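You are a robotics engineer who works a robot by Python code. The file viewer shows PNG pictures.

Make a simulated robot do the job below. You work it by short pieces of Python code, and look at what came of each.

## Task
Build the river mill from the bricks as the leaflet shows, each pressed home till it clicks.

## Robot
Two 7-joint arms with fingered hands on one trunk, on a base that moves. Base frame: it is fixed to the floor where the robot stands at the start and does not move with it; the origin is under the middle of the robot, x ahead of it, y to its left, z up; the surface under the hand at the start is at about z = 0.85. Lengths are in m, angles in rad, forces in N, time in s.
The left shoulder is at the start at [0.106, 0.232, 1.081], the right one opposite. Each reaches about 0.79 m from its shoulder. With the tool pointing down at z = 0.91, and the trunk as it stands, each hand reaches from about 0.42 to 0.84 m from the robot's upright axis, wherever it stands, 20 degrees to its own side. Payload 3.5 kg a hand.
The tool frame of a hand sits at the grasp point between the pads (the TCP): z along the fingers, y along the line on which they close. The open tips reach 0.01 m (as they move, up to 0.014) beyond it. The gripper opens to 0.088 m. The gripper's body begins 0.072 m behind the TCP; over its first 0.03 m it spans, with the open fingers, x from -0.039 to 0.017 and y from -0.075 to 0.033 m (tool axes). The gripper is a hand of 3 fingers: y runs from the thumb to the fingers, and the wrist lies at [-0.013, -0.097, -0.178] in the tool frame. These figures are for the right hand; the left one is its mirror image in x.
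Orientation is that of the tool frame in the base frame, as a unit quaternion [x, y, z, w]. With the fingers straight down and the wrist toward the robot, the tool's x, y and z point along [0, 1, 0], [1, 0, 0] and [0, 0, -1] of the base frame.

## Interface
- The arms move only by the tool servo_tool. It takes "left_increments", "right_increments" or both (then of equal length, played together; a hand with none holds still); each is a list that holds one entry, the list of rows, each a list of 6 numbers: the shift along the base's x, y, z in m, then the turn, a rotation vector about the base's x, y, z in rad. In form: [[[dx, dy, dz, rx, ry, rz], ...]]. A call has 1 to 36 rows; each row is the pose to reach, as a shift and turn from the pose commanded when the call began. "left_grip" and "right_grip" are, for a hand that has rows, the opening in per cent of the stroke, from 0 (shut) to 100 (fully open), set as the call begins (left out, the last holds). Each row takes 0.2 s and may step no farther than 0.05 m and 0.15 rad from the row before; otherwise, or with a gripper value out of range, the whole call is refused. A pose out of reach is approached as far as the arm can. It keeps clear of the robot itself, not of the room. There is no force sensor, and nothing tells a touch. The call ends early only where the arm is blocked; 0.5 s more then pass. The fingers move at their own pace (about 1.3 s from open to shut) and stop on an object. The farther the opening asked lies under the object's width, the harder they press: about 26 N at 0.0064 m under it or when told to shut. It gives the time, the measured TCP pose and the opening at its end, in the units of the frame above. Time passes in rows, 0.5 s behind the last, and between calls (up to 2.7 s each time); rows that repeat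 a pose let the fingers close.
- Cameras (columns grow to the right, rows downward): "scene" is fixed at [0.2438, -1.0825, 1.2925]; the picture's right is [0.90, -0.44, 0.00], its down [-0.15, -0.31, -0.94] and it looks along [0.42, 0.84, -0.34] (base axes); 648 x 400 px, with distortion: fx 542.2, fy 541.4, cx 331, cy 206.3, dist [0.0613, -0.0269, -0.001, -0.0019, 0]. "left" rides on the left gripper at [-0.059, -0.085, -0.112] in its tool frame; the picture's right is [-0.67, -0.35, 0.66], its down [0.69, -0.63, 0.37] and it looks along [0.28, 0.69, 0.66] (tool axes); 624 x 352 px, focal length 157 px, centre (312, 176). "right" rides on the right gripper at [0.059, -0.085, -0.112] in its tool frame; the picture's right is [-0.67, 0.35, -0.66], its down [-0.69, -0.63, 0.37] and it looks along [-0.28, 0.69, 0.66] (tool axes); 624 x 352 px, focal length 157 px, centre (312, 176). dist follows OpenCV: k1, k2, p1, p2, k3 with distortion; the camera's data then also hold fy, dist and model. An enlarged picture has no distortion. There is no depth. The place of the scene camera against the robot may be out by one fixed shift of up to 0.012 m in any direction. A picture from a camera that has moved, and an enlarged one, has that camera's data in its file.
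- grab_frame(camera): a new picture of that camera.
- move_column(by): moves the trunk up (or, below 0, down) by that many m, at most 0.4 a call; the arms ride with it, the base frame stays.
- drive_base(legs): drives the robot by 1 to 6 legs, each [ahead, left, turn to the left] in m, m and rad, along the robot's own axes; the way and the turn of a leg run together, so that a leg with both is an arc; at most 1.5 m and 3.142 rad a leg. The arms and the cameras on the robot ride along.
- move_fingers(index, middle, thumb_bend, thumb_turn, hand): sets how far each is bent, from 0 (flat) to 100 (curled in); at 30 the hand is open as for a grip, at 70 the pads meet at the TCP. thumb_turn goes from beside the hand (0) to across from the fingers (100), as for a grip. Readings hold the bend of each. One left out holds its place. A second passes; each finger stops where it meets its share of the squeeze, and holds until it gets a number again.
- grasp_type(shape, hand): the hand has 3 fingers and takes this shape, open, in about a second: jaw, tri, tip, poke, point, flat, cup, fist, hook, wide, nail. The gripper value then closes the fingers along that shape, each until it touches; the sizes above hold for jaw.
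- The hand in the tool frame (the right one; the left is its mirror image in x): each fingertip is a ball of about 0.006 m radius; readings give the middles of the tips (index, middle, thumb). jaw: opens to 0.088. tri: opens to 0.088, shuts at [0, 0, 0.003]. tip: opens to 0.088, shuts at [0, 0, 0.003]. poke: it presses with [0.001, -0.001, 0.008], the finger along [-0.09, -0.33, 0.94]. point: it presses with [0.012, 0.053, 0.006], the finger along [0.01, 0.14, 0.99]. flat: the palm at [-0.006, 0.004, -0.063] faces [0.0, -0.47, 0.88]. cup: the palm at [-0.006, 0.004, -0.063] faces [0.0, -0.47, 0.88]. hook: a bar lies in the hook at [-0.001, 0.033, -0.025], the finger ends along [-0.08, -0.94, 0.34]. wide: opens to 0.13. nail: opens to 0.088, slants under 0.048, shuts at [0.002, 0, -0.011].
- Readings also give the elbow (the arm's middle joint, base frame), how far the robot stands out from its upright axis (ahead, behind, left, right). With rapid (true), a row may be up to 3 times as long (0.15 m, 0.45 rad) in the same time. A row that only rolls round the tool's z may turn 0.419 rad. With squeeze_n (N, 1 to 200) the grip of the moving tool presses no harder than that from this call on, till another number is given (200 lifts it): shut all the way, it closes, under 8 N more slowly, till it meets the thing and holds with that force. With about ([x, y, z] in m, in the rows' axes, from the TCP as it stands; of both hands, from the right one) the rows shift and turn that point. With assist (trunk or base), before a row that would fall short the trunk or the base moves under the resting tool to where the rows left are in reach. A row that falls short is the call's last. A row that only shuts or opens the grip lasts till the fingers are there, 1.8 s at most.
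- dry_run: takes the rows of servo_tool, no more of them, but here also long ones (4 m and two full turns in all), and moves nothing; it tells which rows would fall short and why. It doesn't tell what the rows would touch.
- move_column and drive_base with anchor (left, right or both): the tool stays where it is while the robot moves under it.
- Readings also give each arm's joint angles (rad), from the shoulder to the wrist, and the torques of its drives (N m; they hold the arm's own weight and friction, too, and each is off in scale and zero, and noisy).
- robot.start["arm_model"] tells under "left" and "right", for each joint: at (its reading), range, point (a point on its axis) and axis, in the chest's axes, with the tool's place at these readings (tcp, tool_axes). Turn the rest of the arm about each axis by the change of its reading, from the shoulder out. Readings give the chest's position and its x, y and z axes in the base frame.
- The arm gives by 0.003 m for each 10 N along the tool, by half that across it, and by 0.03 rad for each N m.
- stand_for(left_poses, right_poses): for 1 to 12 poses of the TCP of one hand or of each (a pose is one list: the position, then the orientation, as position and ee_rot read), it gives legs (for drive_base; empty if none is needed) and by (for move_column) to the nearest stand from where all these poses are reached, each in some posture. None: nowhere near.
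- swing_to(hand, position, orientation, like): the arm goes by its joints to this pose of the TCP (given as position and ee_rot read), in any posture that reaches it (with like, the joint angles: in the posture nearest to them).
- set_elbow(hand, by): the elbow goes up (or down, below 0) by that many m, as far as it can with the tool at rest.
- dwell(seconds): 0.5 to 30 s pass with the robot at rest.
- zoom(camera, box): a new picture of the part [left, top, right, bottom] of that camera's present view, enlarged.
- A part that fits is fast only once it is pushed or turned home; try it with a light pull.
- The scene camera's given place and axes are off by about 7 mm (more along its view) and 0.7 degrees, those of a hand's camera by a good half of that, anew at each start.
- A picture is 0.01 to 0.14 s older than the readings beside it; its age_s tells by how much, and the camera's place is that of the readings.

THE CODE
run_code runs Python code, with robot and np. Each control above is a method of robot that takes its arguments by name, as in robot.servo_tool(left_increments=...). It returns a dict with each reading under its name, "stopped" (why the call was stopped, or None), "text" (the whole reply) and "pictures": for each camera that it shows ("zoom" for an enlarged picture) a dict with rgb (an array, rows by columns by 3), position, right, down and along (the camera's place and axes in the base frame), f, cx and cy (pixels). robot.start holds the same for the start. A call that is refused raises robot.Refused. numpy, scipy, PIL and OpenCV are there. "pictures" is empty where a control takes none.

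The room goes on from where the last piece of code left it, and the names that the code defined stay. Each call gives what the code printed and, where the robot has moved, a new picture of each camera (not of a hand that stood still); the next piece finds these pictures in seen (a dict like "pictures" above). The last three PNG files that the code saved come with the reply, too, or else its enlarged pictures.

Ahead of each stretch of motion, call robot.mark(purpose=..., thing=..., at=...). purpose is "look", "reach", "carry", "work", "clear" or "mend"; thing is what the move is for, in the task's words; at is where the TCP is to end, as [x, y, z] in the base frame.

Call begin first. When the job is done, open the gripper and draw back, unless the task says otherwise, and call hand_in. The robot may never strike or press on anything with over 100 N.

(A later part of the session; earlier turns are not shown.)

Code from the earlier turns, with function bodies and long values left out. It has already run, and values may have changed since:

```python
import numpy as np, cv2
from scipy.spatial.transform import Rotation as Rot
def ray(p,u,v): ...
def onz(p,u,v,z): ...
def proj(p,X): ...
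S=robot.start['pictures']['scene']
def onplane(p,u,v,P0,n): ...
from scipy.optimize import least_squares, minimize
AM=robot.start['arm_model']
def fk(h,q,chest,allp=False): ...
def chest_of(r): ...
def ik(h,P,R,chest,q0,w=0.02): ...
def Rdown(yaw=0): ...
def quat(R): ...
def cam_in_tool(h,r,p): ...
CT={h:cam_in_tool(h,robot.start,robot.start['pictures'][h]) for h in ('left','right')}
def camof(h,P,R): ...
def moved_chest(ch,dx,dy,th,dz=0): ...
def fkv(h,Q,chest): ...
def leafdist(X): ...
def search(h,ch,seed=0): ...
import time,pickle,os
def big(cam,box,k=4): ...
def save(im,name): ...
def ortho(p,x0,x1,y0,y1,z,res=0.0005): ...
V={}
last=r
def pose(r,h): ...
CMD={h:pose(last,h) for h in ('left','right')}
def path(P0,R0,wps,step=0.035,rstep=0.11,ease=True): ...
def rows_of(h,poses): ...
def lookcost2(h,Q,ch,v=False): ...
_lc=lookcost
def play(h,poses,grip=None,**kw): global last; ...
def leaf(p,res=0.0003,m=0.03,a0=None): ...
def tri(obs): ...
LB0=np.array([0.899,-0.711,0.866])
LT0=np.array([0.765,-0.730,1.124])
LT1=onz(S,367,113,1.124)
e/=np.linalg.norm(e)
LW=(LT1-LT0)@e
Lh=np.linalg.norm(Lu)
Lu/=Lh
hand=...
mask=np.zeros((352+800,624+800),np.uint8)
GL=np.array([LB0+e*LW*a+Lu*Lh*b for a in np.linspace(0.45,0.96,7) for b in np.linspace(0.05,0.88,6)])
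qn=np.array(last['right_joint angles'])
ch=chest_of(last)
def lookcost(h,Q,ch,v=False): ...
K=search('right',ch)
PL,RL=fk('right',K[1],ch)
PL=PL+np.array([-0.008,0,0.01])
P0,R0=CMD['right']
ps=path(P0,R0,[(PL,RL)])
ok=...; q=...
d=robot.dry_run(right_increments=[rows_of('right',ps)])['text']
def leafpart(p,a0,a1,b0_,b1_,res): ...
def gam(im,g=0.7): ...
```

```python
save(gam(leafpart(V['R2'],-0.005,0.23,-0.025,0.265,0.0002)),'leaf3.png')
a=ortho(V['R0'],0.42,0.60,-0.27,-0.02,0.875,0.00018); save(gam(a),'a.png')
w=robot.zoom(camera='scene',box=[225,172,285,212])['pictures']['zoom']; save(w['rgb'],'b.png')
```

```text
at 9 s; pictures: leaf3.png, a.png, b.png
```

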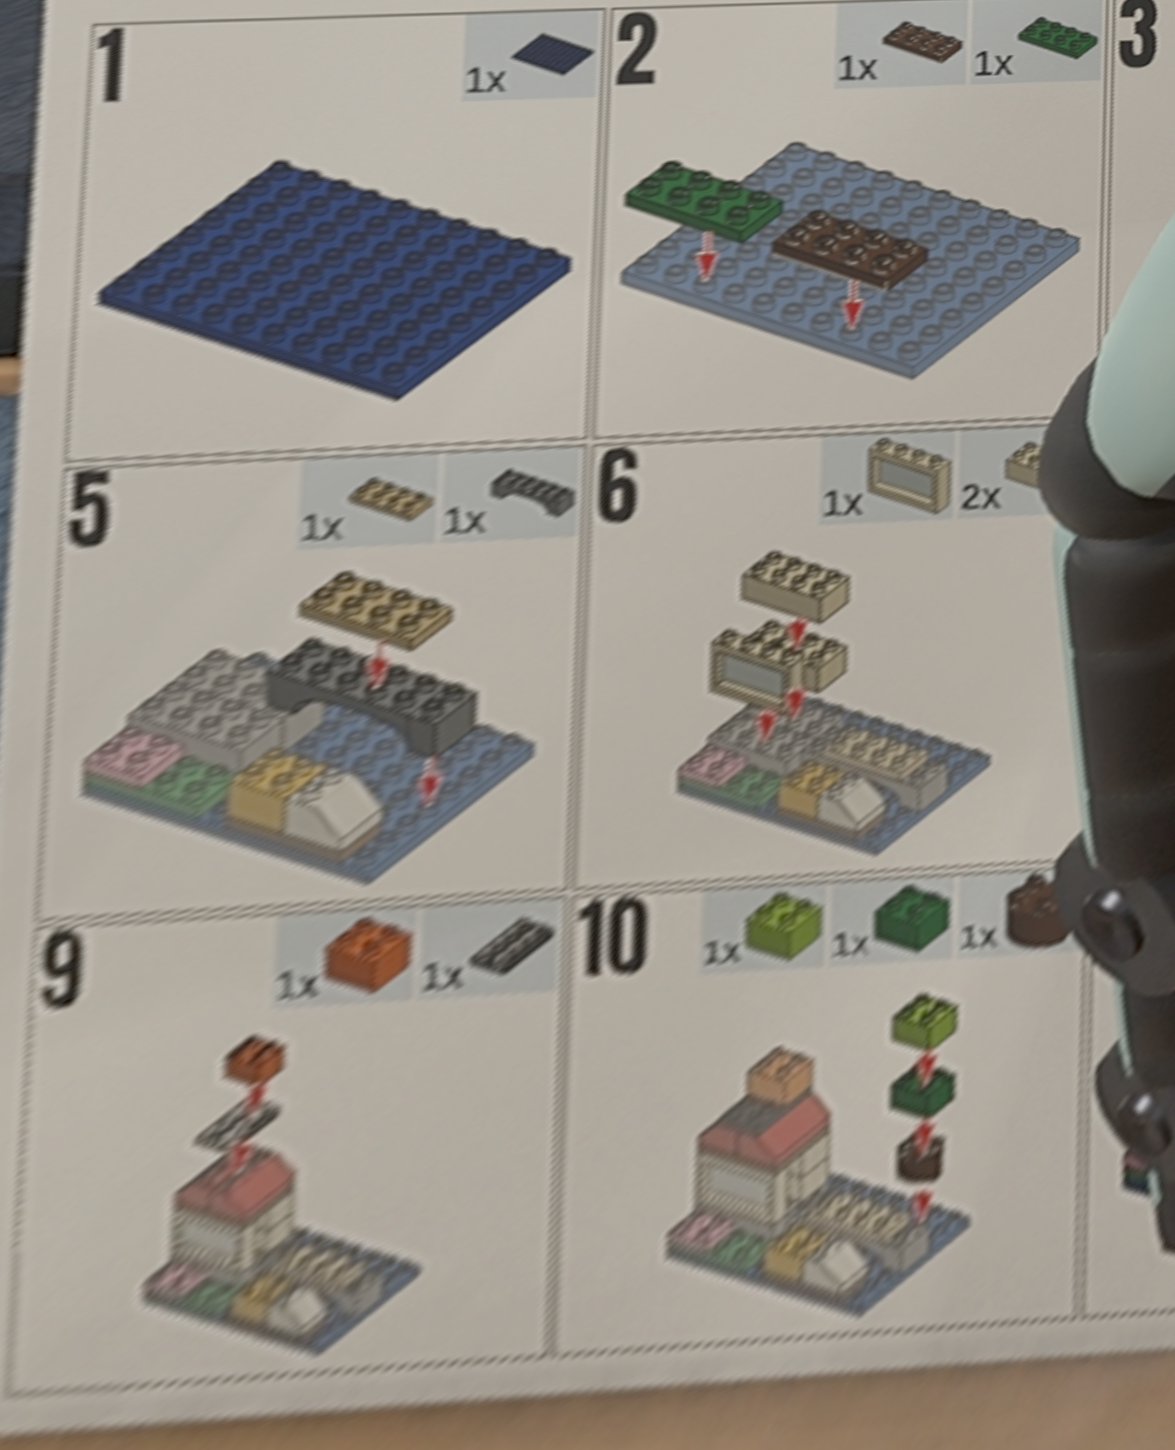

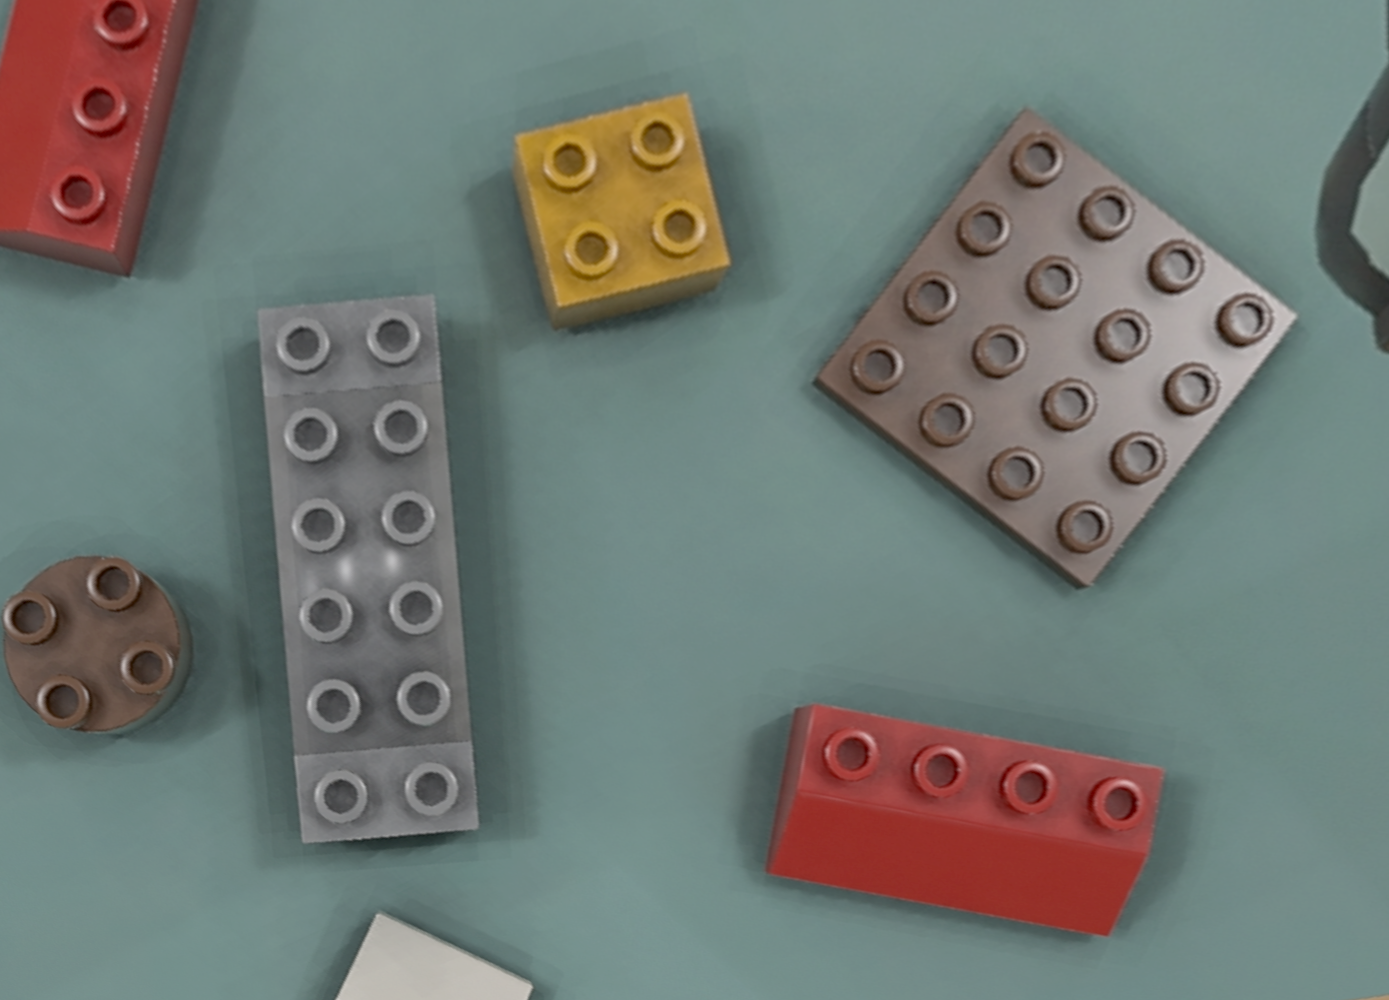

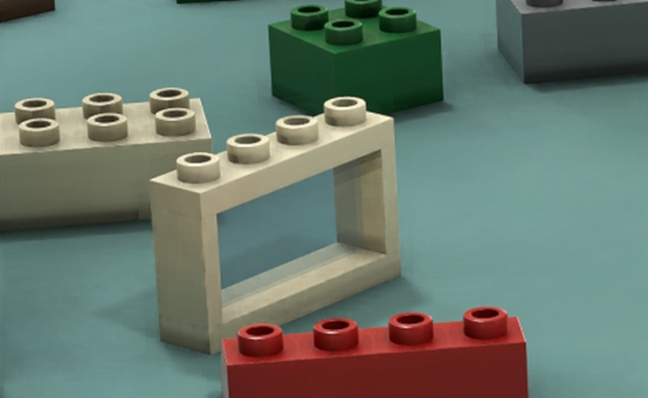

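```python
for k,v in V.items():
    if 'st' in v:
        c,A=cam_in_tool(v['cam'],v['st'],v); print(k,(c*1000).round(2),(Rot.from_matrix(A@CT[v['cam']][1].T).as_rotvec()*1000).round(1),v['position'])
PITCH=0.016; HP=0.0064; HB=0.0192; HS=0.004
def grid(nx,ny): return np.array([[(i-(nx-1)/2)*PITCH,(j-(ny-1)/2)*PITCH] for i in range(nx) for j in range(ny)])
# name: nx, ny, h, studs, kind
PC={}
def add(n,nx,ny,h,kind='box'):
    st=grid(nx,ny)
    if kind=='slope': st=st[st[:,1]>0]      # studs on +y row, slope falls to -y
    PC[n]=dict(nx=nx,ny=ny,h=h,kind=kind,studs=st)
add('base',10,8,HP)
for n in ('greenP','brownP','blackP','tanP'): add(n,4,2,HP)
add('pink',2,2,HP); add('brown44',4,4,HP)
for n in ('creamA','creamB','greyA','greyB'): add(n,4,2,HB)
for n in ('orange','lime','green','yellow'): add(n,2,2,HB)
add('round',2,2,HB,'round'); add('window',4,1,2*HB); add('arch',6,2,HB,'arch'); add('redA',4,2,HB,'slope'); add('redB',4,2,HB,'slope'); add('white',2,2,HB,'slope')
clk={'base':('L0',(861,170),(890,376),(1050,352),(1021,147)),'greenP':('L0',(318,299),(301,367),(323,372),(341,304)),'brownP':('L0',(288,449),(304,517),(326,511),(310,443)),
'blackP':('L0',(265,622),(308,676),(327,662),(284,608)),'tanP':('L0',(378,636),(436,596),(449,616),(391,655)),'pink':('L0',(299,761),(322,763),(320,786),(297,784)),
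'creamA':('L0',(368,762),(438,761),(439,786),(368,787)),'orange':('L0',(519,726),(536,743),(519,760),(502,743)),'lime':('L0',(534,610),(557,616),(551,639),(528,634)),
'creamB':('L0',(538,441),(523,510),(546,515),(561,446)),'green':('L0',(459,340),(464,363),(487,358),(482,335)),'greyA':('L0',(463,199),(453,271),(477,274),(487,202)),
'greyB':('L0',(622,554),(694,561),(692,585),(619,578)),'window':('L0',(671,398),(707,466)),'redA':('L0',(803,417),(786,487)),'arch':('L0',(844,526),(852,647),(877,645),(869,525)),
'yellow':('L0',(915,479),(920,503),(944,497),(938,474)),'round':('L0',(771,599),(781,621),(802,612),(792,591)),
'brown44':('R0',(1015,492),(1072,534),(1029,590),(973,548)),'redB':('R0',(966,651),(1039,664)),'white':('R0',(856,744),(834,733))}
Z0=0.853
def Rz(a): return Rot.from_euler('z',a).as_matrix()
for n,c in clk.items():
    p=V[c[0]]; pc=PC[n]; X=np.array([[0.92-r_*0.0007,0.5-c_*0.0007,0.86] for c_,r_ in c[1:]]); o=p['position']
    X=o+(X-o)*((Z0+pc['h']+HS-o[2])/(0.86-o[2])); d=X[1]-X[0]; yaw=np.arctan2(d[1],d[0])
    cen=X.mean(0)-Rz(yaw)@np.r_[pc['studs'].mean(0),0]
    pc['pose']=np.array([cen[0],cen[1],Z0,yaw]); print(n,pc['pose'].round(3),round(np.linalg.norm(d)/(pc['nx']-1)*1000,2))
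def studs3(n,pose_=None):
    pc=PC[n]; x,y,z,a=pc['pose'] if pose_ is None else pose_
    return np.c_[pc['studs'],np.full(len(pc['studs']),pc['h']+HS)]@Rz(a).T+[x,y,z]
RES=0.00015
def ringker(ro=0.0047,ri=0.003,sig=0.00018):
    k=int(0.0056/RES); yy,xx=np.mgrid[-k:k+1,-k:k+1]*RES; r=np.hypot(xx,yy)+1e-9; c,s=xx/r,yy/r
    w=np.exp(-(r-ro)**2/2/sig**2)/ro+np.exp(-(r-ri)**2/2/sig**2)/ri; w/=w.sum()
    return [(w*(c*c-s*s)).astype(np.float32),(w*2*c*s).astype(np.float32)]
KER=ringker()
def patch(p,C,half,ax=None):
    ax=np.eye(3) if ax is None else ax
    k=int(half/RES); g=np.arange(-k,k+1)*RES; B,A=np.meshgrid(g,g,indexing='ij')
    X=C+A.reshape(-1,1)*ax[:,0]+B.reshape(-1,1)*ax[:,1]
    uv=proj(p,X).astype(np.float32).reshape(*A.shape,2)
    return cv2.remap(p['rgb'],uv[...,0],uv[...,1],cv2.INTER_CUBIC),k
def ringmap(p,C,rad,ax=None):
    im,k=patch(p,C,rad+0.006,ax); f=cv2.GaussianBlur(np.log(im.astype(np.float32)+25),(0,0),1.0)
    gx=cv2.Sobel(f,cv2.CV_32F,1,0)/8; gy=cv2.Sobel(f,cv2.CV_32F,0,1)/8
    xx=(gx*gx).sum(2); yy=(gy*gy).sum(2); xy=(gx*gy).sum(2); m=xx+yy; nrm=(m+1e-4)**0.65
    s=cv2.filter2D((xx-yy)/nrm,-1,KER[0])+cv2.filter2D(2*xy/nrm,-1,KER[1])
    j=int(rad/RES); return s[k-j:k+j+1,k-j:k+j+1]
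def peak(s):
    i,j=np.unravel_index(s.argmax(),s.shape); n=s.shape[0]//2
    if i in (0,s.shape[0]-1) or j in (0,s.shape[1]-1): return np.array([j-n,i-n])*RES,-1
    dj=(s[i,j-1]-s[i,j+1])/(2*(s[i,j-1]-2*s[i,j]+s[i,j+1])); di=(s[i-1,j]-s[i+1,j])/(2*(s[i-1,j]-2*s[i,j]+s[i+1,j]))
    return np.array([j+dj-n,i+di-n])*RES,s[i,j]
def drawrings(p,Xs,im=None,col=(255,0,0),ax=None):
    im=gam(p['rgb']).copy() if im is None else im; ax=np.eye(3) if ax is None else ax
    t=np.linspace(0,2*np.pi,25)
    for X in Xs:
        uv=proj(p,X+0.0048*(np.outer(np.cos(t),ax[:,0])+np.outer(np.sin(t),ax[:,1])))
        if np.abs(uv).max()<1e4: cv2.polylines(im,[(uv*16).astype(np.int32)],True,col,1,cv2.LINE_AA,4)
    return im
allst=np.vstack([studs3(n) for n in PC])
save(drawrings(V['R0'],allst),'a.png'); save(drawrings(V['S0'],allst),'b.png')
```

```text
R0 [  60.58  -84.07 -112.03] [-0. -0. -0.] [ 0.4611 -0.1012  1.2296]
L0 [ -61.46  -85.97 -110.9 ] [-0. -0.  0.] [0.3916 0.1881 1.2909]
R1 [  59.36  -84.92 -112.  ] [ 0.6 -0.1 -0.4] [ 0.555  -0.0339  1.2313]
L1 [ -60.62  -85.35 -112.51] [-0.4  0.5 -4.1] [0.4474 0.2459 1.2935]
R2 [  59.88  -87.41 -111.53] [-1.6 -2.2 -2.4] [ 0.8597 -0.27    1.2707]
R2b [  59.88  -87.41 -111.53] [-1.6 -2.2 -2.4] [ 0.8597 -0.27    1.2707]
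R3 [  58.95  -86.63 -111.79] [-3.  -1.2 -1.5] [ 0.8339 -0.1204  1.2205]
R3b [  58.95  -86.63 -111.79] [-3.  -1.2 -1.5] [ 0.8339 -0.1204  1.2205]
base [ 0.734 -0.166  0.853 -3.002] 16.05
greenP [0.683 0.275 0.853 2.897] 16.23
brownP [ 0.582  0.284  0.853 -2.911] 16.17
blackP [ 0.47   0.292  0.853 -2.469] 15.98
tanP [ 0.481  0.21   0.853 -0.967] 16.31
pink [ 0.379  0.283  0.853 -1.658] 16.03
creamA [ 0.379  0.217  0.853 -1.557] 15.72
orange [ 0.4    0.139  0.853 -2.356] 16.2
lime [ 0.479  0.123  0.853 -1.826] 16.01
creamB [0.578 0.123 0.853 2.928] 15.86
green [ 0.665  0.17   0.853 -2.928] 15.86
greyA [0.741 0.172 0.853 3.004] 16.32
greyB [ 0.516  0.046  0.853 -1.668] 16.24
window [ 0.599  0.032  0.853 -2.655] 16.48
redA [ 0.598 -0.039  0.853  2.903] 16.18
arch [ 0.506 -0.091  0.853 -3.076] 16.34
yellow [ 0.571 -0.138  0.853 -2.936] 16.52
round [ 0.492 -0.042  0.853 -2.715] 16.28
brown44 [ 0.541 -0.215  0.853 -2.206] 16.37
redB [ 0.452 -0.196  0.853 -1.747] 16.54
white [ 0.413 -0.096  0.853  1.107] 16.46
at 9 s; pictures: a.png, b.png
```

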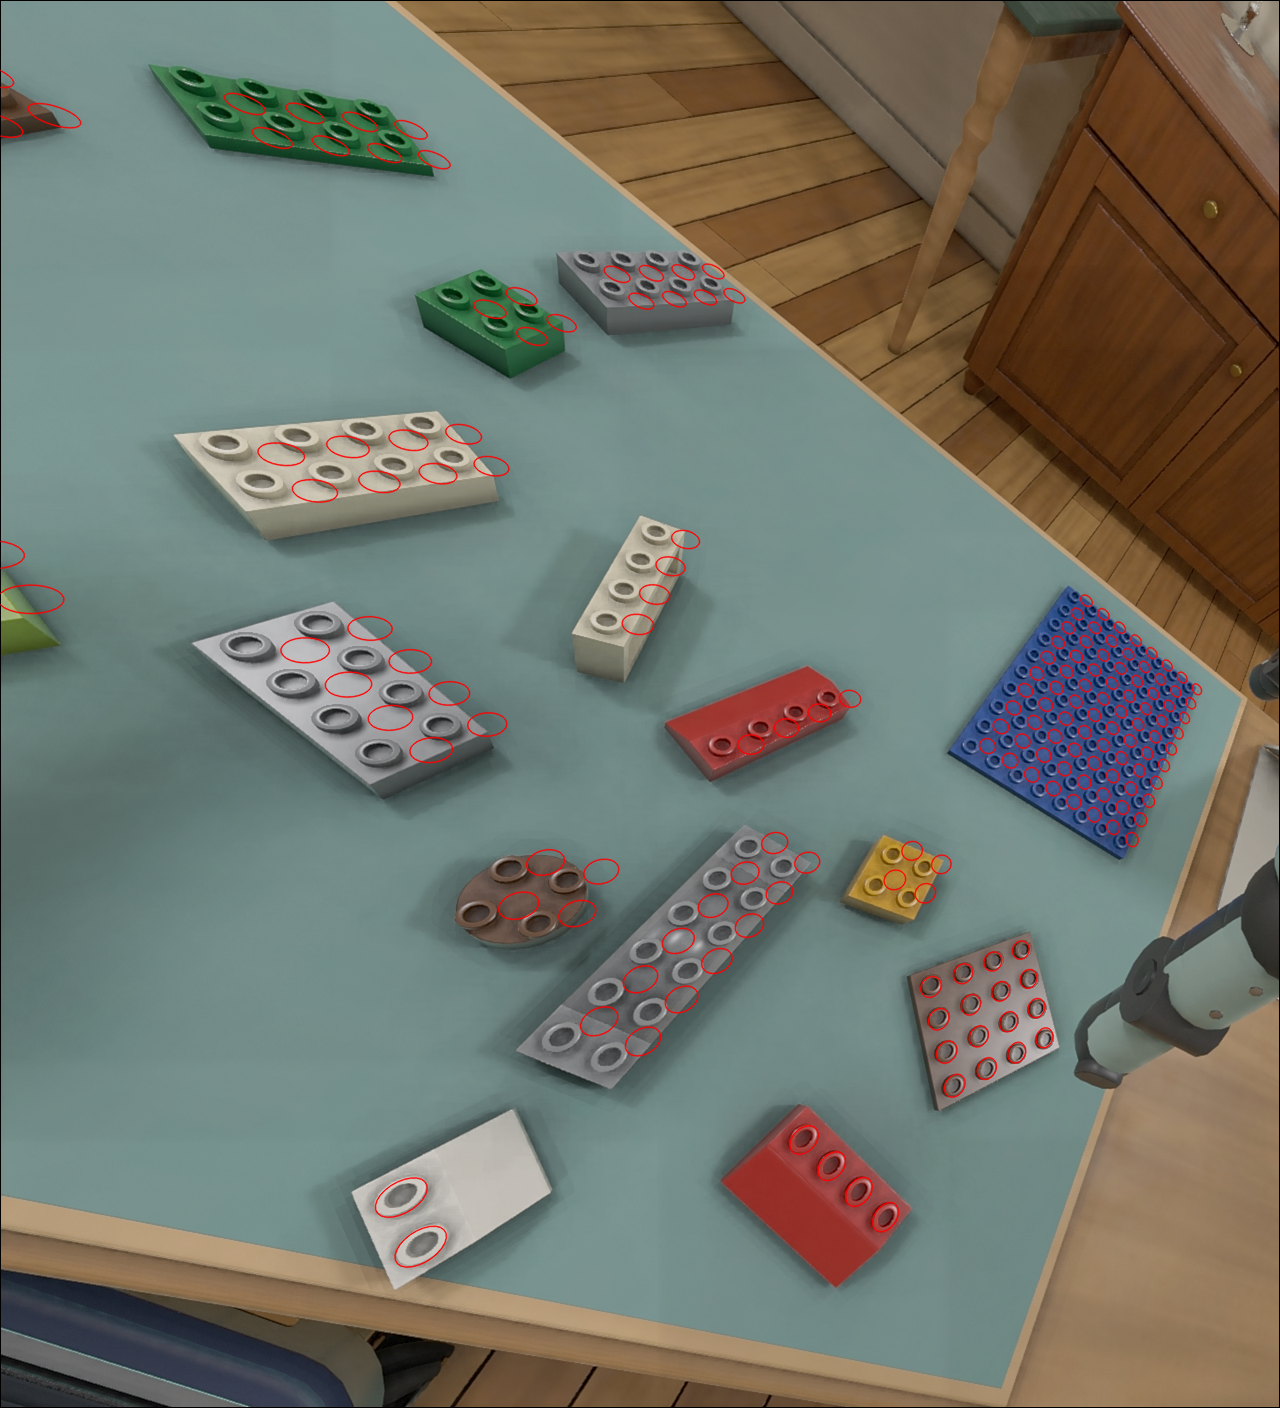

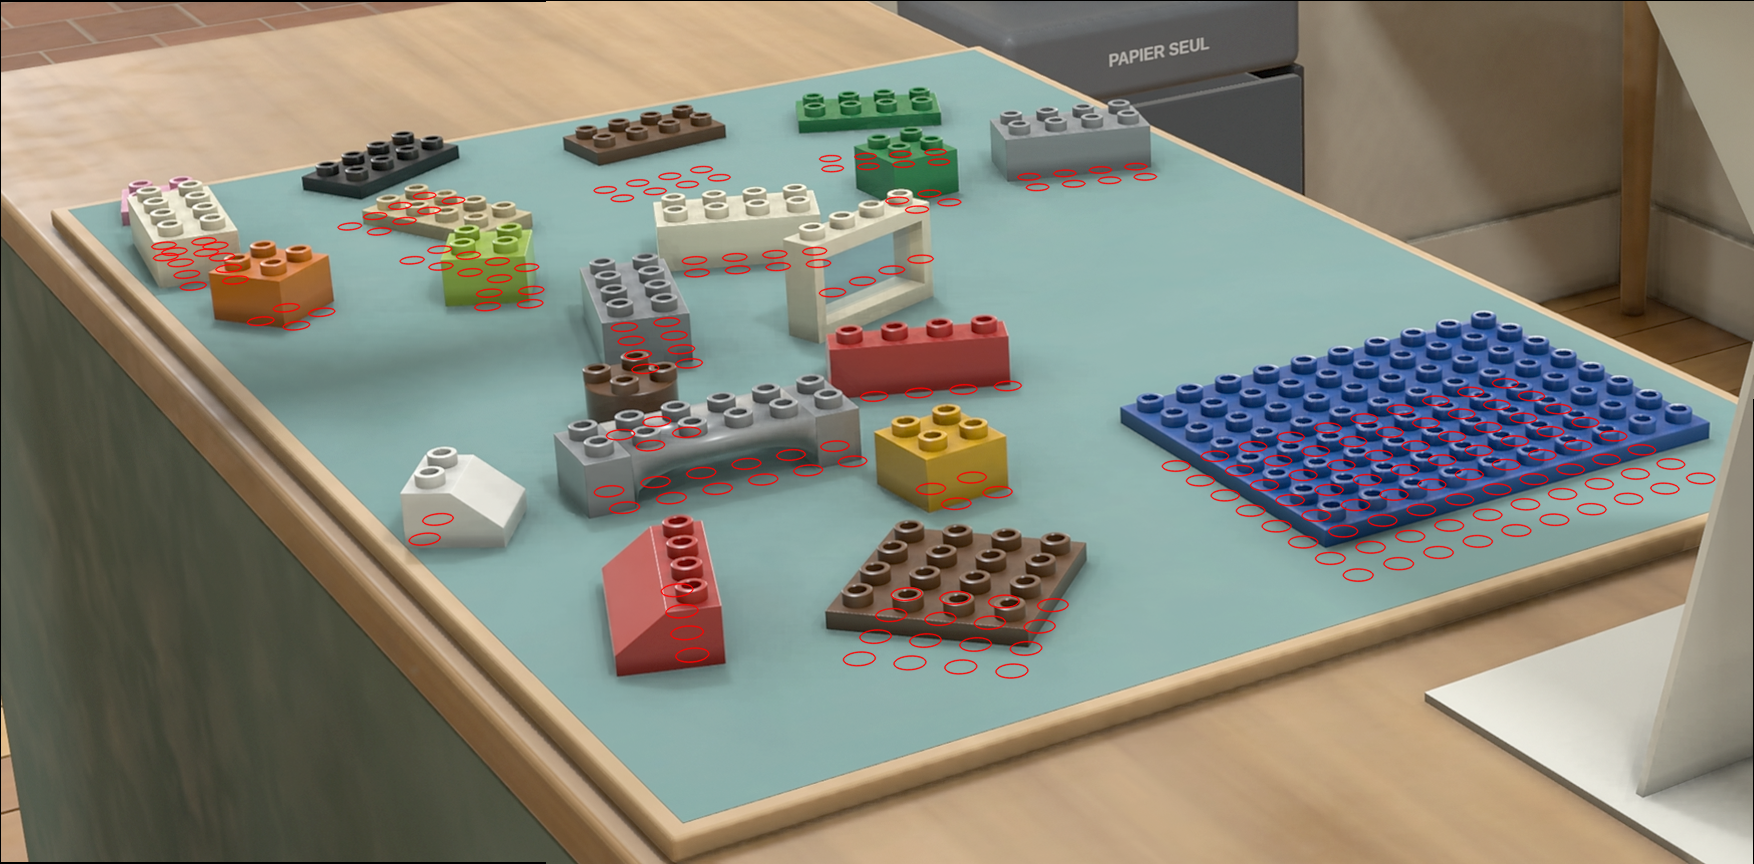

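```python
def withpose(p,d):
    """camera p moved by d: shift (m) and turn (rad), in its own axes"""
    M=np.array([p['right'],p['down'],p['along']]).T; M=Rot.from_matrix(M).as_matrix()
    M2=M@Rot.from_rotvec(d[3:6]).as_matrix(); o=dict(p)
    o.update(position=np.array(p['position'])+M@d[:3],right=M2[:,0],down=M2[:,1],along=M2[:,2]); return o
def pnp(p,X,uv,d0=np.zeros(6),sp=0.02,sr=0.03):
    return least_squares(lambda d:np.r_[(proj(withpose(p,d),X)-uv).ravel(),d[:3]/sp,d[3:]/sr],d0,loss='soft_l1',x_scale=0.01).x
HANDPOLY={'right':hand.copy(),'left':np.c_[624-hand[:,0],hand[:,1]].astype(np.int32)}
def visible(p,X,m=10):
    uv=proj(p,X); h,w=p['rgb'].shape[:2]; ok=(uv[:,0]>m)&(uv[:,0]<w-m)&(uv[:,1]>m)&(uv[:,1]<h-m)&((X-p['position'])@p['along']>0.02)
    if p['cam']!='scene' and p.get('usehand',True):
        b=(uv-[p['cx'],p['cy']])*157.3/p['f']+[312,176]
        ok&=np.array([cv2.pointPolygonTest(HANDPOLY[p['cam']],(float(u),float(v)),True)<-2 for u,v in b.clip(-2000,2000)])
    return ok
def detect(p,X,rad=0.003,rs=0.001,thr=0.012,ax=None):
    ax=np.eye(3) if ax is None else ax
    idx=np.where(visible(p,X))[0]
    if len(idx)==0: return []
    ms=[ringmap(p,X[i],rad+rs,ax) for i in idx]; j=int(rs/RES)
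    tot=sum(ms)[j:-j,j:-j]; sh,sc=peak(tot); ci=np.round(sh/RES).astype(int)+ms[0].shape[0]//2; out=[]
    for i,m in zip(idx,ms):
        sub=m[ci[1]-j:ci[1]+j+1,ci[0]-j:ci[0]+j+1]
        if sub.shape!=(2*j+1,2*j+1): continue
        d,s=peak(sub)
        if s>thr:
            d=d+(ci-m.shape[0]//2)*RES; out.append((i,proj(p,X[i]+ax[:,0]*d[0]+ax[:,1]*d[1])[0],s))
    return out
DV={k:np.zeros(6) for k in V}
def nearest(n,xy): 
    X=studs3(n); return X[np.linalg.norm(X[:,:2]-xy,axis=1).argmin()]
man={'S0':[('base',(0,0.3),(1149,401)),('base',(1.5,0.6),(1483,317)),('base',(1.5,-0.9),(1678,411)),('base',(0,-0.9),(1331,509)),('greenP',(1,0.6),(919,92)),('creamB',(1,0.4),(795,190)),('orange',(0.4,-1),(273,265)),('arch',(0,-0.6),(599,446)),('yellow',(0,-0.9),(932,439))],
'R0':[('base',(0,0.3),(970,745)),('base',(1.5,0.6),(1074,595)),('greenP',(0,0.9),(188,78)),('creamB',(0,0.9),(223,443)),('arch',(0,-0.6),(608,1056)),('yellow',(0,-0.9),(907,897)),('greyA',(1.5,-0.5),(711,284))]}
for k,m in man.items():
    X=np.array([nearest(n,xy) for n,xy,uv in m]); uv=np.array([x[2] for x in m],float)
    DV[k]=pnp(V[k],X,uv); print(k,DV[k].round(4),(proj(withpose(V[k],DV[k]),X)-uv).round(0).tolist())
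DV['R1']=DV['R0'].copy()
# right-hand-clicked pieces into the same frame
for n in ('brown44','redB','white'):
    p=withpose(V['R0'],DV['R0']); X=studs3(n); uv=proj(V['R0'],X); Y=np.array([onz(p,*u,X[0,2]) for u in uv]); PC[n]['pose'][:2]+=(Y-X).mean(0)[:2]
OBS={}
def detect_view(k,rad,names=None):
    p=withpose(V[k],DV[k]); o=[]
    for n in (names or PC):
        o+=[(n,i,uv,s) for i,uv,s in detect(p,studs3(n),rad)]
    OBS[k]=o; return o
for k in ('L0','R0','S0','L1','R1'):
    for rad in (0.005,0.002):
        o=detect_view(k,rad); X=np.array([studs3(n)[i] for n,i,uv,s in o]); uv=np.array([x[2] for x in o])
        DV[k]=pnp(V[k],X,uv,DV[k]); r_=np.linalg.norm(proj(withpose(V[k],DV[k]),X)-uv,axis=1)
        print(k,len(o),np.percentile([x[3] for x in o],[10,50,90]).round(3),np.percentile(r_,[50,90]).round(2),DV[k].round(4))
```

```text
S0 [ 0.0132  0.0047  0.002  -0.0161 -0.0043  0.0049] [[3.0, 0.0], [1.0, 1.0], [-1.0, 0.0], [1.0, -1.0], [-0.0, -1.0], [-1.0, -0.0], [2.0, 1.0], [-1.0, -1.0], [-2.0, 0.0]]
R0 [ 0.0023  0.0001  0.0075 -0.0017  0.0082  0.0024] [[2.0, 1.0], [1.0, 3.0], [0.0, 0.0], [-0.0, -0.0], [0.0, -2.0], [-0.0, 0.0], [-2.0, -0.0]]
L0 186 [0.16  0.202 0.274] [0.85 1.99] [ 0.0015  0.0002  0.0001  0.0005 -0.0019  0.0008]
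L0 194 [0.159 0.199 0.266] [0.86 1.92] [ 0.0015  0.0001  0.0001  0.0002 -0.0019  0.0009]
R0 144 [0.193 0.23  0.286] [0.94 2.1 ] [ 0.0029  0.0003  0.0082 -0.0022  0.0057  0.0016]
R0 154 [0.182 0.226 0.283] [0.87 2.01] [ 0.0031  0.0003  0.0083 -0.0026  0.0051  0.0016]
S0 181 [0.177 0.214 0.27 ] [0.88 2.33] [ 0.0114  0.0077  0.0019 -0.0145 -0.0027  0.0036]
S0 204 [0.173 0.212 0.265] [1.1  2.25] [ 0.01    0.0079  0.0024 -0.0143 -0.0014  0.0034]
L1 130 [0.187 0.235 0.281] [0.91 2.45] [ 0.0026 -0.0014  0.0016 -0.0012  0.0015  0.0006]
L1 153 [0.189 0.23  0.277] [0.97 2.46] [ 0.0028 -0.0017  0.0014 -0.0015  0.001   0.001 ]
R1 102 [0.223 0.254 0.308] [1.28 2.81] [ 0.0009 -0.0011  0.0084  0.0001  0.0083  0.002 ]
R1 108 [0.214 0.249 0.304] [1.29 2.69] [ 0.0014 -0.0013  0.0089 -0.0008  0.0067  0.0019]
at 9 s; pictures: none, as the robot has not moved
```

```python
from scipy.sparse import lil_matrix
HE={'left':np.zeros(6),'right':np.zeros(6),'scene':DV['S0'].copy()}
GEO=dict(z0=Z0,hp=HP,hb=HB,hw=2*HB)
def hof(n,g): return {HP:g['hp'],HB:g['hb'],2*HB:g['hw']}[PC[n]['h']]
def BA(keys,freeh=False,sv=(0.0006,0.0015),verbose=True):
    names=[n for n in PC if any(o[0]==n for k in keys for o in OBS[k])]; hv=[k for k in keys if V[k]['cam']!='scene']
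    x0=np.r_[HE['left'],HE['right'],HE['scene'],GEO['z0'],GEO['hp'],GEO['hb'],GEO['hw'],np.concatenate([DV[k] for k in hv]),np.concatenate([PC[n]['pose'][[0,1,3]] for n in names])]
    o_=22+6*len(hv); D={}
    for k in keys:
        ob=OBS[k]; D[k]=(np.array([names.index(o[0]) for o in ob]),np.array([PC[o[0]]['studs'][o[1]] for o in ob]),np.array([{HP:0,HB:1,2*HB:2}[PC[o[0]]['h']] for o in ob]),np.array([o[2] for o in ob]))
    def res(x,v=False):
        pp=x[o_:].reshape(-1,3); out=[]; pri=[]
        for k in keys:
            ni,st,hi,uv=D[k]; a=pp[ni,2]; c,s=np.cos(a),np.sin(a)
            X=np.stack([pp[ni,0]+c*st[:,0]-s*st[:,1],pp[ni,1]+s*st[:,0]+c*st[:,1],x[18]+x[19:22][hi]+HS],1)
            if k in hv:
                d=x[22+6*hv.index(k):][:6]; he=x[:6] if V[k]['cam']=='left' else x[6:12]
                pri.append((d-he)/np.repeat(sv,3))
            else: d=x[12:18]
            r=(proj(withpose(V[k],d),X)-uv).ravel()
            if v: print(k,len(uv),'rms',np.sqrt(np.mean(r**2)).round(2),((d-he)*1000).round(1) if k in hv else '')
            r=r/0.7; out.append(np.sign(r)*np.sqrt(2*(np.sqrt(1+r*r)-1)))
        pri+=[x[:6]/np.repeat([0.003,0.005],3),x[6:12]/np.repeat([0.003,0.005],3),x[12:18]/np.repeat([0.01,0.012],3),(x[19:22]-[HP,HB,2*HB])/np.array([1e-6,1e-2 if freeh else 1e-6,1e-2 if freeh else 1e-6])]
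        return np.concatenate(out+pri)
    s=least_squares(res,x0,x_scale=0.001,max_nfev=25); x=s.x
    HE['left'],HE['right'],HE['scene']=x[:6],x[6:12],x[12:18]; GEO.update(z0=x[18],hp=x[19],hb=x[20],hw=x[21])
    for i,k in enumerate(hv): DV[k]=x[22+6*i:28+6*i]
    for k in keys:
        if k not in hv: DV[k]=x[12:18]
    for i,n in enumerate(names): PC[n]['pose']=np.array([x[o_+3*i],x[o_+3*i+1],x[18],x[o_+3*i+2]])
    if verbose:
        res(x,True); sd=np.sqrt(np.diag(np.linalg.inv(s.jac.T@s.jac)))
        print({k:(v*1000).round(1).tolist() for k,v in HE.items()},{k:round(v*1000,2) for k,v in GEO.items()}); print('sd',(sd[:22]*1000).round(1))
BA(['L0','R0','S0','L1','R1'],True)
for k in ('R2b','R3b'):
    DV[k]=HE['right'].copy()
    for rad in (0.006,0.002):
        o=detect_view(k,rad); X=np.array([studs3(n)[i] for n,i,uv,s in o]); uv=np.array([x[2] for x in o])
        DV[k]=pnp(V[k],X,uv,DV[k]); r_=np.linalg.norm(proj(withpose(V[k],DV[k]),X)-uv,axis=1)
        print(k,len(o),np.percentile(r_,[50,90]).round(2),DV[k].round(4))
allst=np.vstack([studs3(n) for n in PC])
save(drawrings(withpose(V['R2b'],DV['R2b']),allst),'a.png'); save(drawrings(withpose(V['R3b'],DV['R3b']),allst),'b.png')
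```

```text
L0 194 rms 0.2 [-0.8  0.3 -0.5 -0.5 -0.5  0.1]
R0 154 rms 0.31 [ 0.4  1.1 -0.3  0.1  0.6 -0.3]
S0 204 rms 0.15 
L1 153 rms 0.15 [ 0.8 -0.2  0.3  0.2  0.2  0.2]
R1 108 rms 0.45 [-0.4 -1.1  0.5 -0.2 -0.4  0.6]
{'left': [1.1, 0.1, -4.7, -3.2, -3.6, 3.0], 'right': [1.4, -0.8, 4.5, -1.8, 2.0, 3.5], 'scene': [3.7, 4.7, 8.6, -13.3, -1.5, 2.6]} {'z0': np.float64(857.43), 'hp': np.float64(6.4), 'hb': np.float64(19.19), 'hw': np.float64(38.39)}
sd [2.  2.  2.  2.1 1.5 2.1 2.  2.  2.  2.1 1.6 2.1 3.8 2.1 2.3 0.2 2.7 1.
 2.1 0.  0.  0.1]
R2b 78 [0.1  0.37] [ 0.0006  0.0011  0.0044 -0.0005  0.003   0.0064]
R2b 78 [0.1 0.4] [ 0.0006  0.0011  0.0044 -0.0006  0.003   0.0064]
R3b 19 [0.12 0.19] [0.0006 0.0029 0.0041 0.0016 0.0005 0.0054]
R3b 18 [0.12 0.2 ] [0.0006 0.0028 0.0041 0.0015 0.0005 0.0054]
at 9 s; pictures: a.png, b.png
```

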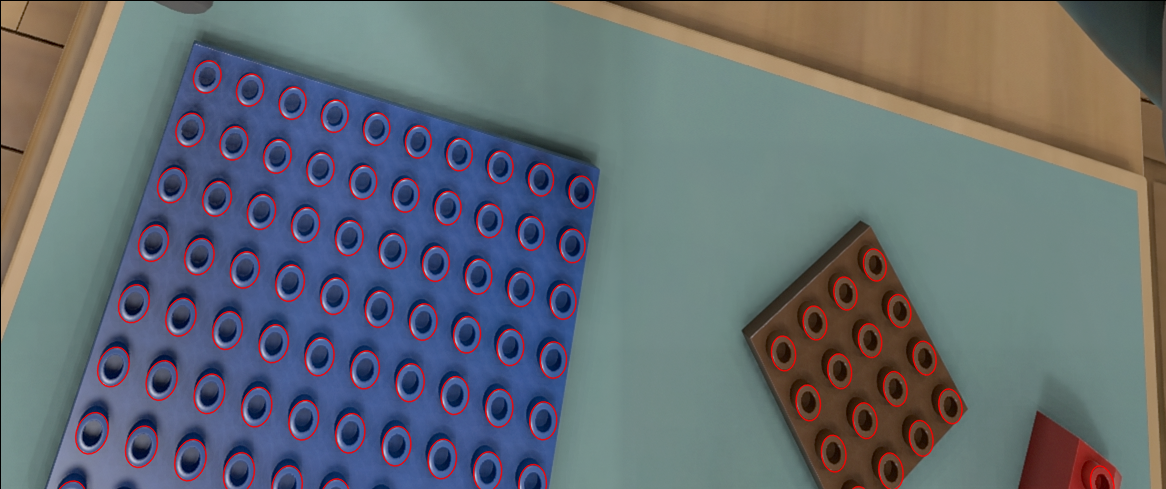

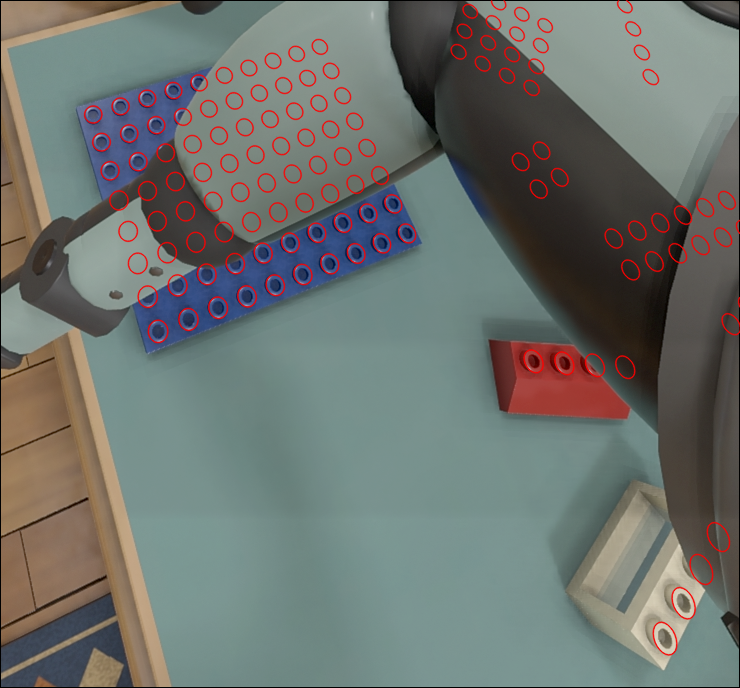

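```python
for k in ('L0','R0','S0','L1','R1'): detect_view(k,0.001)
BA(['L0','R0','S0','L1','R1','R2b','R3b'],sv=(0.001,0.002))
for k in ('L0','L1','R0','R1','R2b','R3b'):
    v=V[k]; h=v['cam']; p=withpose(v,DV[k]); c,A=cam_in_tool(h,v['st'],p)
    P,R=fk(h,v['st'][h+'_joint angles'],chest_of(v['st']))
    print(k,(c*1000).round(1),(Rot.from_matrix(A@CT[h][1].T).as_rotvec()*1000).round(1),'| fk',((R.T@(p['position']-P))*1000).round(1))
for n in PC: print(n,PC[n]['pose'].round(4))
a=robot.zoom(camera='right',box=[255,130,405,290])['pictures']['zoom']
F1=big('right',[255,130,405,290],6)
P,R=pose(last,'right'); p=withpose(F1,DV['R3b']); im=gam(F1['rgb'],0.55).copy()
for t in last['right_fingertips']:
    X=P+R@np.array(t); uv=proj(p,X)[0]; cv2.circle(im,(int(uv[0]),int(uv[1])),int(0.006*p['f']/((X-p['position'])@p['along'])),(255,0,0),1)
save(im,'a.png')
s=robot.zoom(camera='scene',box=[310,10,418,130])['pictures']['zoom']; save(cv2.resize(gam(s['rgb']),None,fx=2,fy=2,interpolation=cv2.INTER_CUBIC),'b.png')
```

```text
L0 201 rms 0.19 [-0.7  0.1 -0.7 -0.7 -0.5  0.1]
R0 166 rms 0.09 [ 0.7  0.8 -0.4 -0.6  0.7 -1.1]
S0 209 rms 0.14 
L1 154 rms 0.15 [ 0.9 -0.1  0.   0.1 -0.1  0.3]
R1 119 rms 0.09 [-0.3 -1.2  0.2 -0.5 -0.2  0.1]
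R2b 78 rms 0.07 [0.  0.1 0.1 0.6 1.  1.1]
R3b 18 rms 0.11 [-0.3  0.5  0.6  0.4 -1.1  0.5]
{'left': [1.6, -0.1, -5.8, -3.7, -3.4, 2.6], 'right': [1.7, 0.9, 4.0, -0.3, 1.6, 4.3], 'scene': [3.9, 4.8, 7.5, -13.2, -2.2, 2.4]} {'z0': np.float64(857.89), 'hp': np.float64(6.4), 'hb': np.float64(19.2), 'hw': np.float64(38.4)}
sd [1.6 1.  1.8 1.9 1.6 1.9 1.  0.9 1.8 1.6 1.4 1.9 2.3 1.8 1.  0.2 2.1 0.8
 1.9 0.  0.  0. ]
L0 [ -63.9  -90.8 -114.6] [ 1.   5.9 -2.5] | fk [ -67.5  -88.7 -114.8]
L1 [ -64.1  -90.1 -114.8] [ 0.4  6.  -5.8] | fk [ -67.5  -90.  -114.5]
R0 [  56.8  -81.7 -110.7] [-1.9  0.5  3.6] | fk [  52.6  -80.7 -109.4]
R1 [  57.4  -81.3 -110.3] [-1.1  1.8  3.6] | fk [  51.9  -82.  -109.5]
R2b [  56.9  -84.5 -109.7] [-5.2  0.   1.9] | fk [  57.4  -78.8 -109.1]
R3b [  55.8  -83.8 -109.2] [-4.8  1.9  1.8] | fk [  57.6  -80.6 -107.3]
base [ 0.728  -0.1629  0.8579 -3.0006]
greenP [0.6775 0.2757 0.8579 2.8815]
brownP [ 0.5774  0.285   0.8579 -2.8858]
blackP [ 0.4642  0.2926  0.8579 -2.4665]
tanP [ 0.4753  0.2108  0.8579 -0.9677]
pink [ 0.3731  0.2833  0.8579 -1.7056]
brown44 [ 0.5424 -0.217   0.8579 -2.2331]
creamA [ 0.3735  0.2163  0.8579 -1.5344]
creamB [0.5727 0.1237 0.8579 2.9253]
greyA [0.735  0.1725 0.8579 3.0017]
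greyB [ 0.5113  0.0476  0.8579 -1.6881]
orange [ 0.3948  0.1387  0.8579 -2.3458]
lime [ 0.4738  0.1235  0.8579 -1.8815]
green [ 0.6596  0.1701  0.8579 -2.911 ]
yellow [ 0.566  -0.1357  0.8579 -2.9021]
round [ 0.4872 -0.0407  0.8579 -2.7631]
window [ 0.5941  0.0328  0.8579 -2.6389]
arch [ 0.5004 -0.0901  0.8579 -3.0612]
redA [ 0.5918 -0.0372  0.8579  2.897 ]
redB [ 0.4547 -0.1976  0.8579 -1.7584]
white [ 0.4172 -0.0986  0.8579  1.1251]
at 9 s; pictures: a.png, b.png
```

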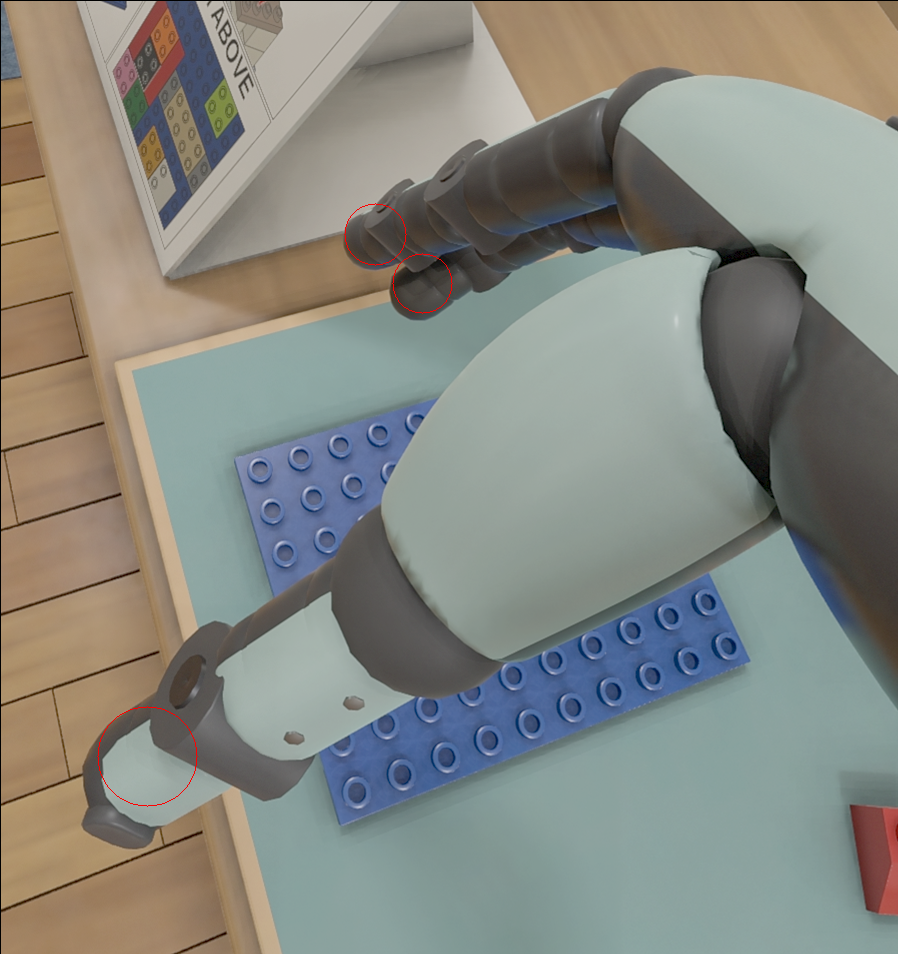

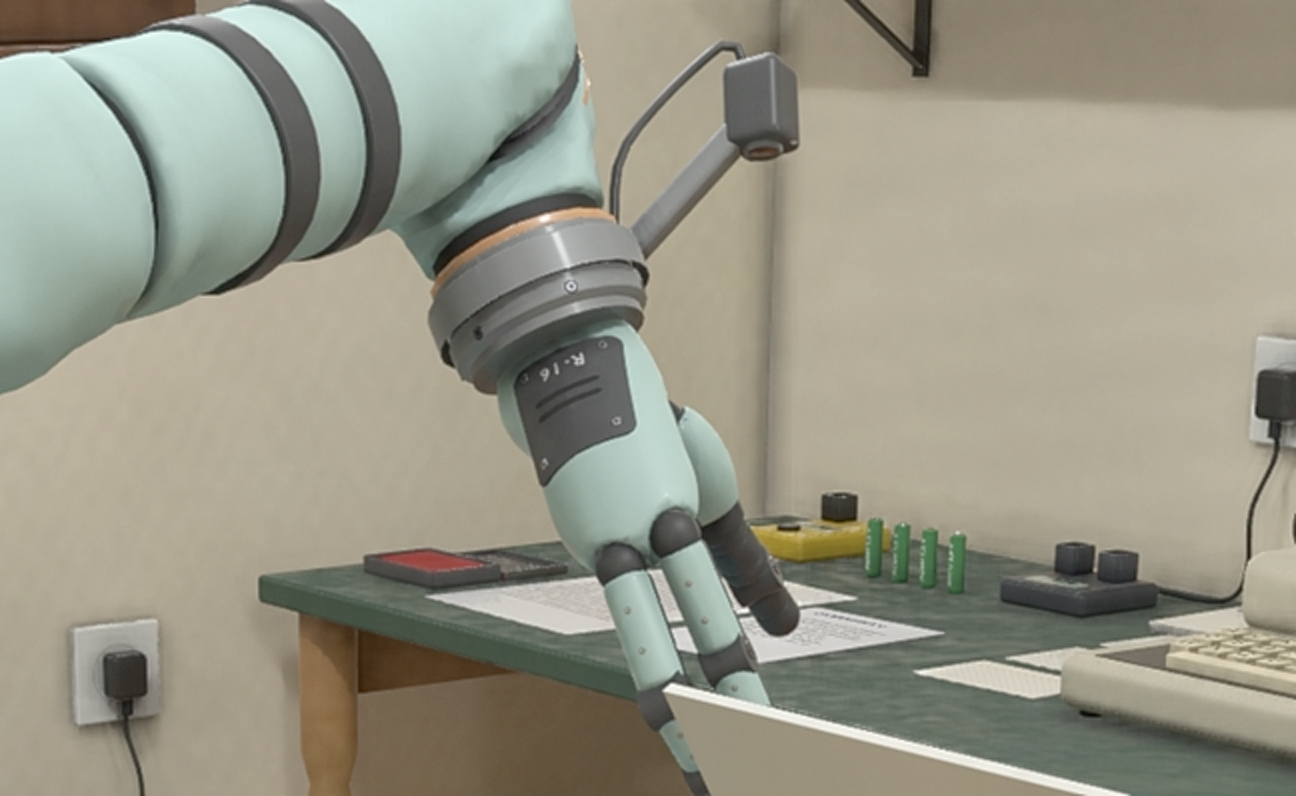

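```python
def rodr(a,t):
    K=np.array([[0,-a[2],a[1]],[a[2],0,-a[0]],[-a[1],a[0],0]]); return np.eye(3)+np.sin(t)*K+(1-np.cos(t))*K@K
AX={h:np.array(AM[h]['axis'])/np.linalg.norm(AM[h]['axis'],axis=1)[:,None] for h in AM}; PT={h:np.array(AM[h]['point']) for h in AM}
TA={h:Rot.from_matrix(np.array(AM[h]['tool_axes']).T).as_matrix() for h in AM}
def fkj(h,q,chest):
    m=AM[h]; R=chest[1].copy(); t=chest[0].copy(); ps=[]; ax=[]
    for i in range(7):
        p=PT[h][i]; ps.append(R@p+t); ax.append(R@AX[h][i]); Ri=rodr(AX[h][i],q[i]-m['at'][i]); t=R@(p-Ri@p)+t; R=R@Ri
    P=R@np.array(m['tcp'])+t; ps=np.array(ps); ax=np.array(ax)
    return P,R@TA[h],np.vstack([np.cross(ax,P-ps).T,ax.T]),ps
def ik2(h,P,R,chest,q0,it=40,mg=0.05):
    lo,hi=np.array(AM[h]['range']).T; q=np.clip(q0,lo+mg,hi-mg); mid=(lo+hi)/2; hw=(hi-lo)/2
    for k in range(it):
        p,r,J,ps=fkj(h,q,chest); er=np.r_[P-p,cv2.Rodrigues(R@r.T)[0].ravel()*0.2]; J[3:]*=0.2
        w=1/(1+40*(np.abs(q-mid)/hw)**10); Jw=J*w
        Ji=Jw.T@np.linalg.inv(Jw@J.T+2e-5*np.eye(6)); dq=Ji@er
        if k<it-8:
            g=-0.5*((q-mid)/hw)**7; dq+=g-Ji@(J@g)
        dq*=min(1,0.3/max(np.abs(dq).max(),1e-9)); q=np.clip(q+dq,lo+mg,hi-mg)
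    p,r,J,ps=fkj(h,q,chest)
    return q,np.linalg.norm(P-p)+0.2*np.linalg.norm(cv2.Rodrigues(R@r.T)[0]),np.minimum(q-lo,hi-q).min(),ps
def yawmap(h,P,chest):
    out={}; q00=np.array(robot.start[h+'_joint angles'])
    for sg in (1,-1):
        q=q00.copy()
        for y in range(0,181,15):
            q2,er,mg,ps=ik2(h,P,Rdown(np.radians(y*sg)),chest,q,it=25); q=q2
            out[y*sg]='.' if er>0.002 else str(min(9,int(mg*10)))
    return ''.join(out[y]+('|' if y%90==0 else '') for y in range(-180,181,15))
ch=chest_of(last); t_=time.time()
bc=PC['base']['pose'][:3].copy(); TH=PC['base']['pose'][3]+np.pi; U=Rz(TH)[:,0]; Vv=Rz(TH)[:,1]
pts_={n:PC[n]['pose'][:3]+[0,0,0.015] for n in PC if n!='base'}
pts_.update(farL=bc+0.05*U+0.048*Vv+[0,0,0.02],farTop=bc+0.048*U+[0,0,0.13],nearR=bc-0.048*U-0.048*Vv+[0,0,0.02],nearL=bc-0.03*U+0.048*Vv+[0,0,0.02])
print('yaw     -180     -90      0     90    180')
for n,P in pts_.items(): print(n.ljust(8),yawmap('right',P,ch),'  ',yawmap('left',P,ch), round(np.degrees(PC[n]['pose'][3])%180) if n in PC else '')
print(time.time()-t_)
```

```text
yaw     -180     -90      0     90    180
greenP   .|......|......|231...|......|    .|...246|799987|776431|0.....| 165
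brownP   .|......|....12|3453..|......|    .|...124|665443|33310.|......| 15
blackP   .|......|....12|34455.|......|    .|...124|3210..|......|......| 39
tanP     4|31...0|122344|555660|......|    .|..1244|3210..|......|......| 125
pink     1|......|....11|234455|......|    .|....12|1.....|......|......| 82
brown44  7|765543|210...|.0....|..6777|    .|...123|444322|0.....|......| 52
creamA   4|322111|111233|444445|333333|    0|01211.|......|......|......| 92
creamB   6|433334|456666|65660.|.....6|    .|..2357|654433|432210|......| 168
greyA    .|......|....45|640...|......|    .|.....3|799999|996532|......| 172
greyB    9|887766|666433|222231|111111|    .|.13565|433222|22110.|......| 83
orange   7|655444|344454|322223|333222|    0|123210|......|......|......| 46
lime     7|765544|455554|433343|222222|    .|.12443|2110..|0.000.|......| 72
green    .|......|..3456|6750..|......|    .|..1357|898777|764320|......| 13
yellow   8|776665|432110|011...|....88|    .|..2345|666654|321...|......| 14
round    6|777665|43210.|....1.|...000|    .|135676|544343|2211..|......| 22
window   8|665566|666654|4445..|....78|    .|.13578|876666|54321.|......| 29
arch     6|666554|3210..|......|.....6|    .|244567|665564|3220..|......| 5
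redA     8|766666|665433|2233..|....98|    .|.34567|887777|5432..|......| 166
redB     1|......|......|......|......|    .|.12345|554432|10....|......| 79
white    3|333221|0.....|......|......|    1|245665|433342|100...|......| 64
farL     .|.....5|555566|61....|......|    .|......|......|......|......| 
farTop   .|....15|556665|2.....|......|    .|......|......|......|......| 
nearR    4|455555|554445|51....|..7654|    .|......|......|......|......| 
nearL    4|344555|555544|55....|...754|    .|......|345543|2.....|......| 
20.029694318771362
at 9 s; pictures: none, as the robot has not moved
```

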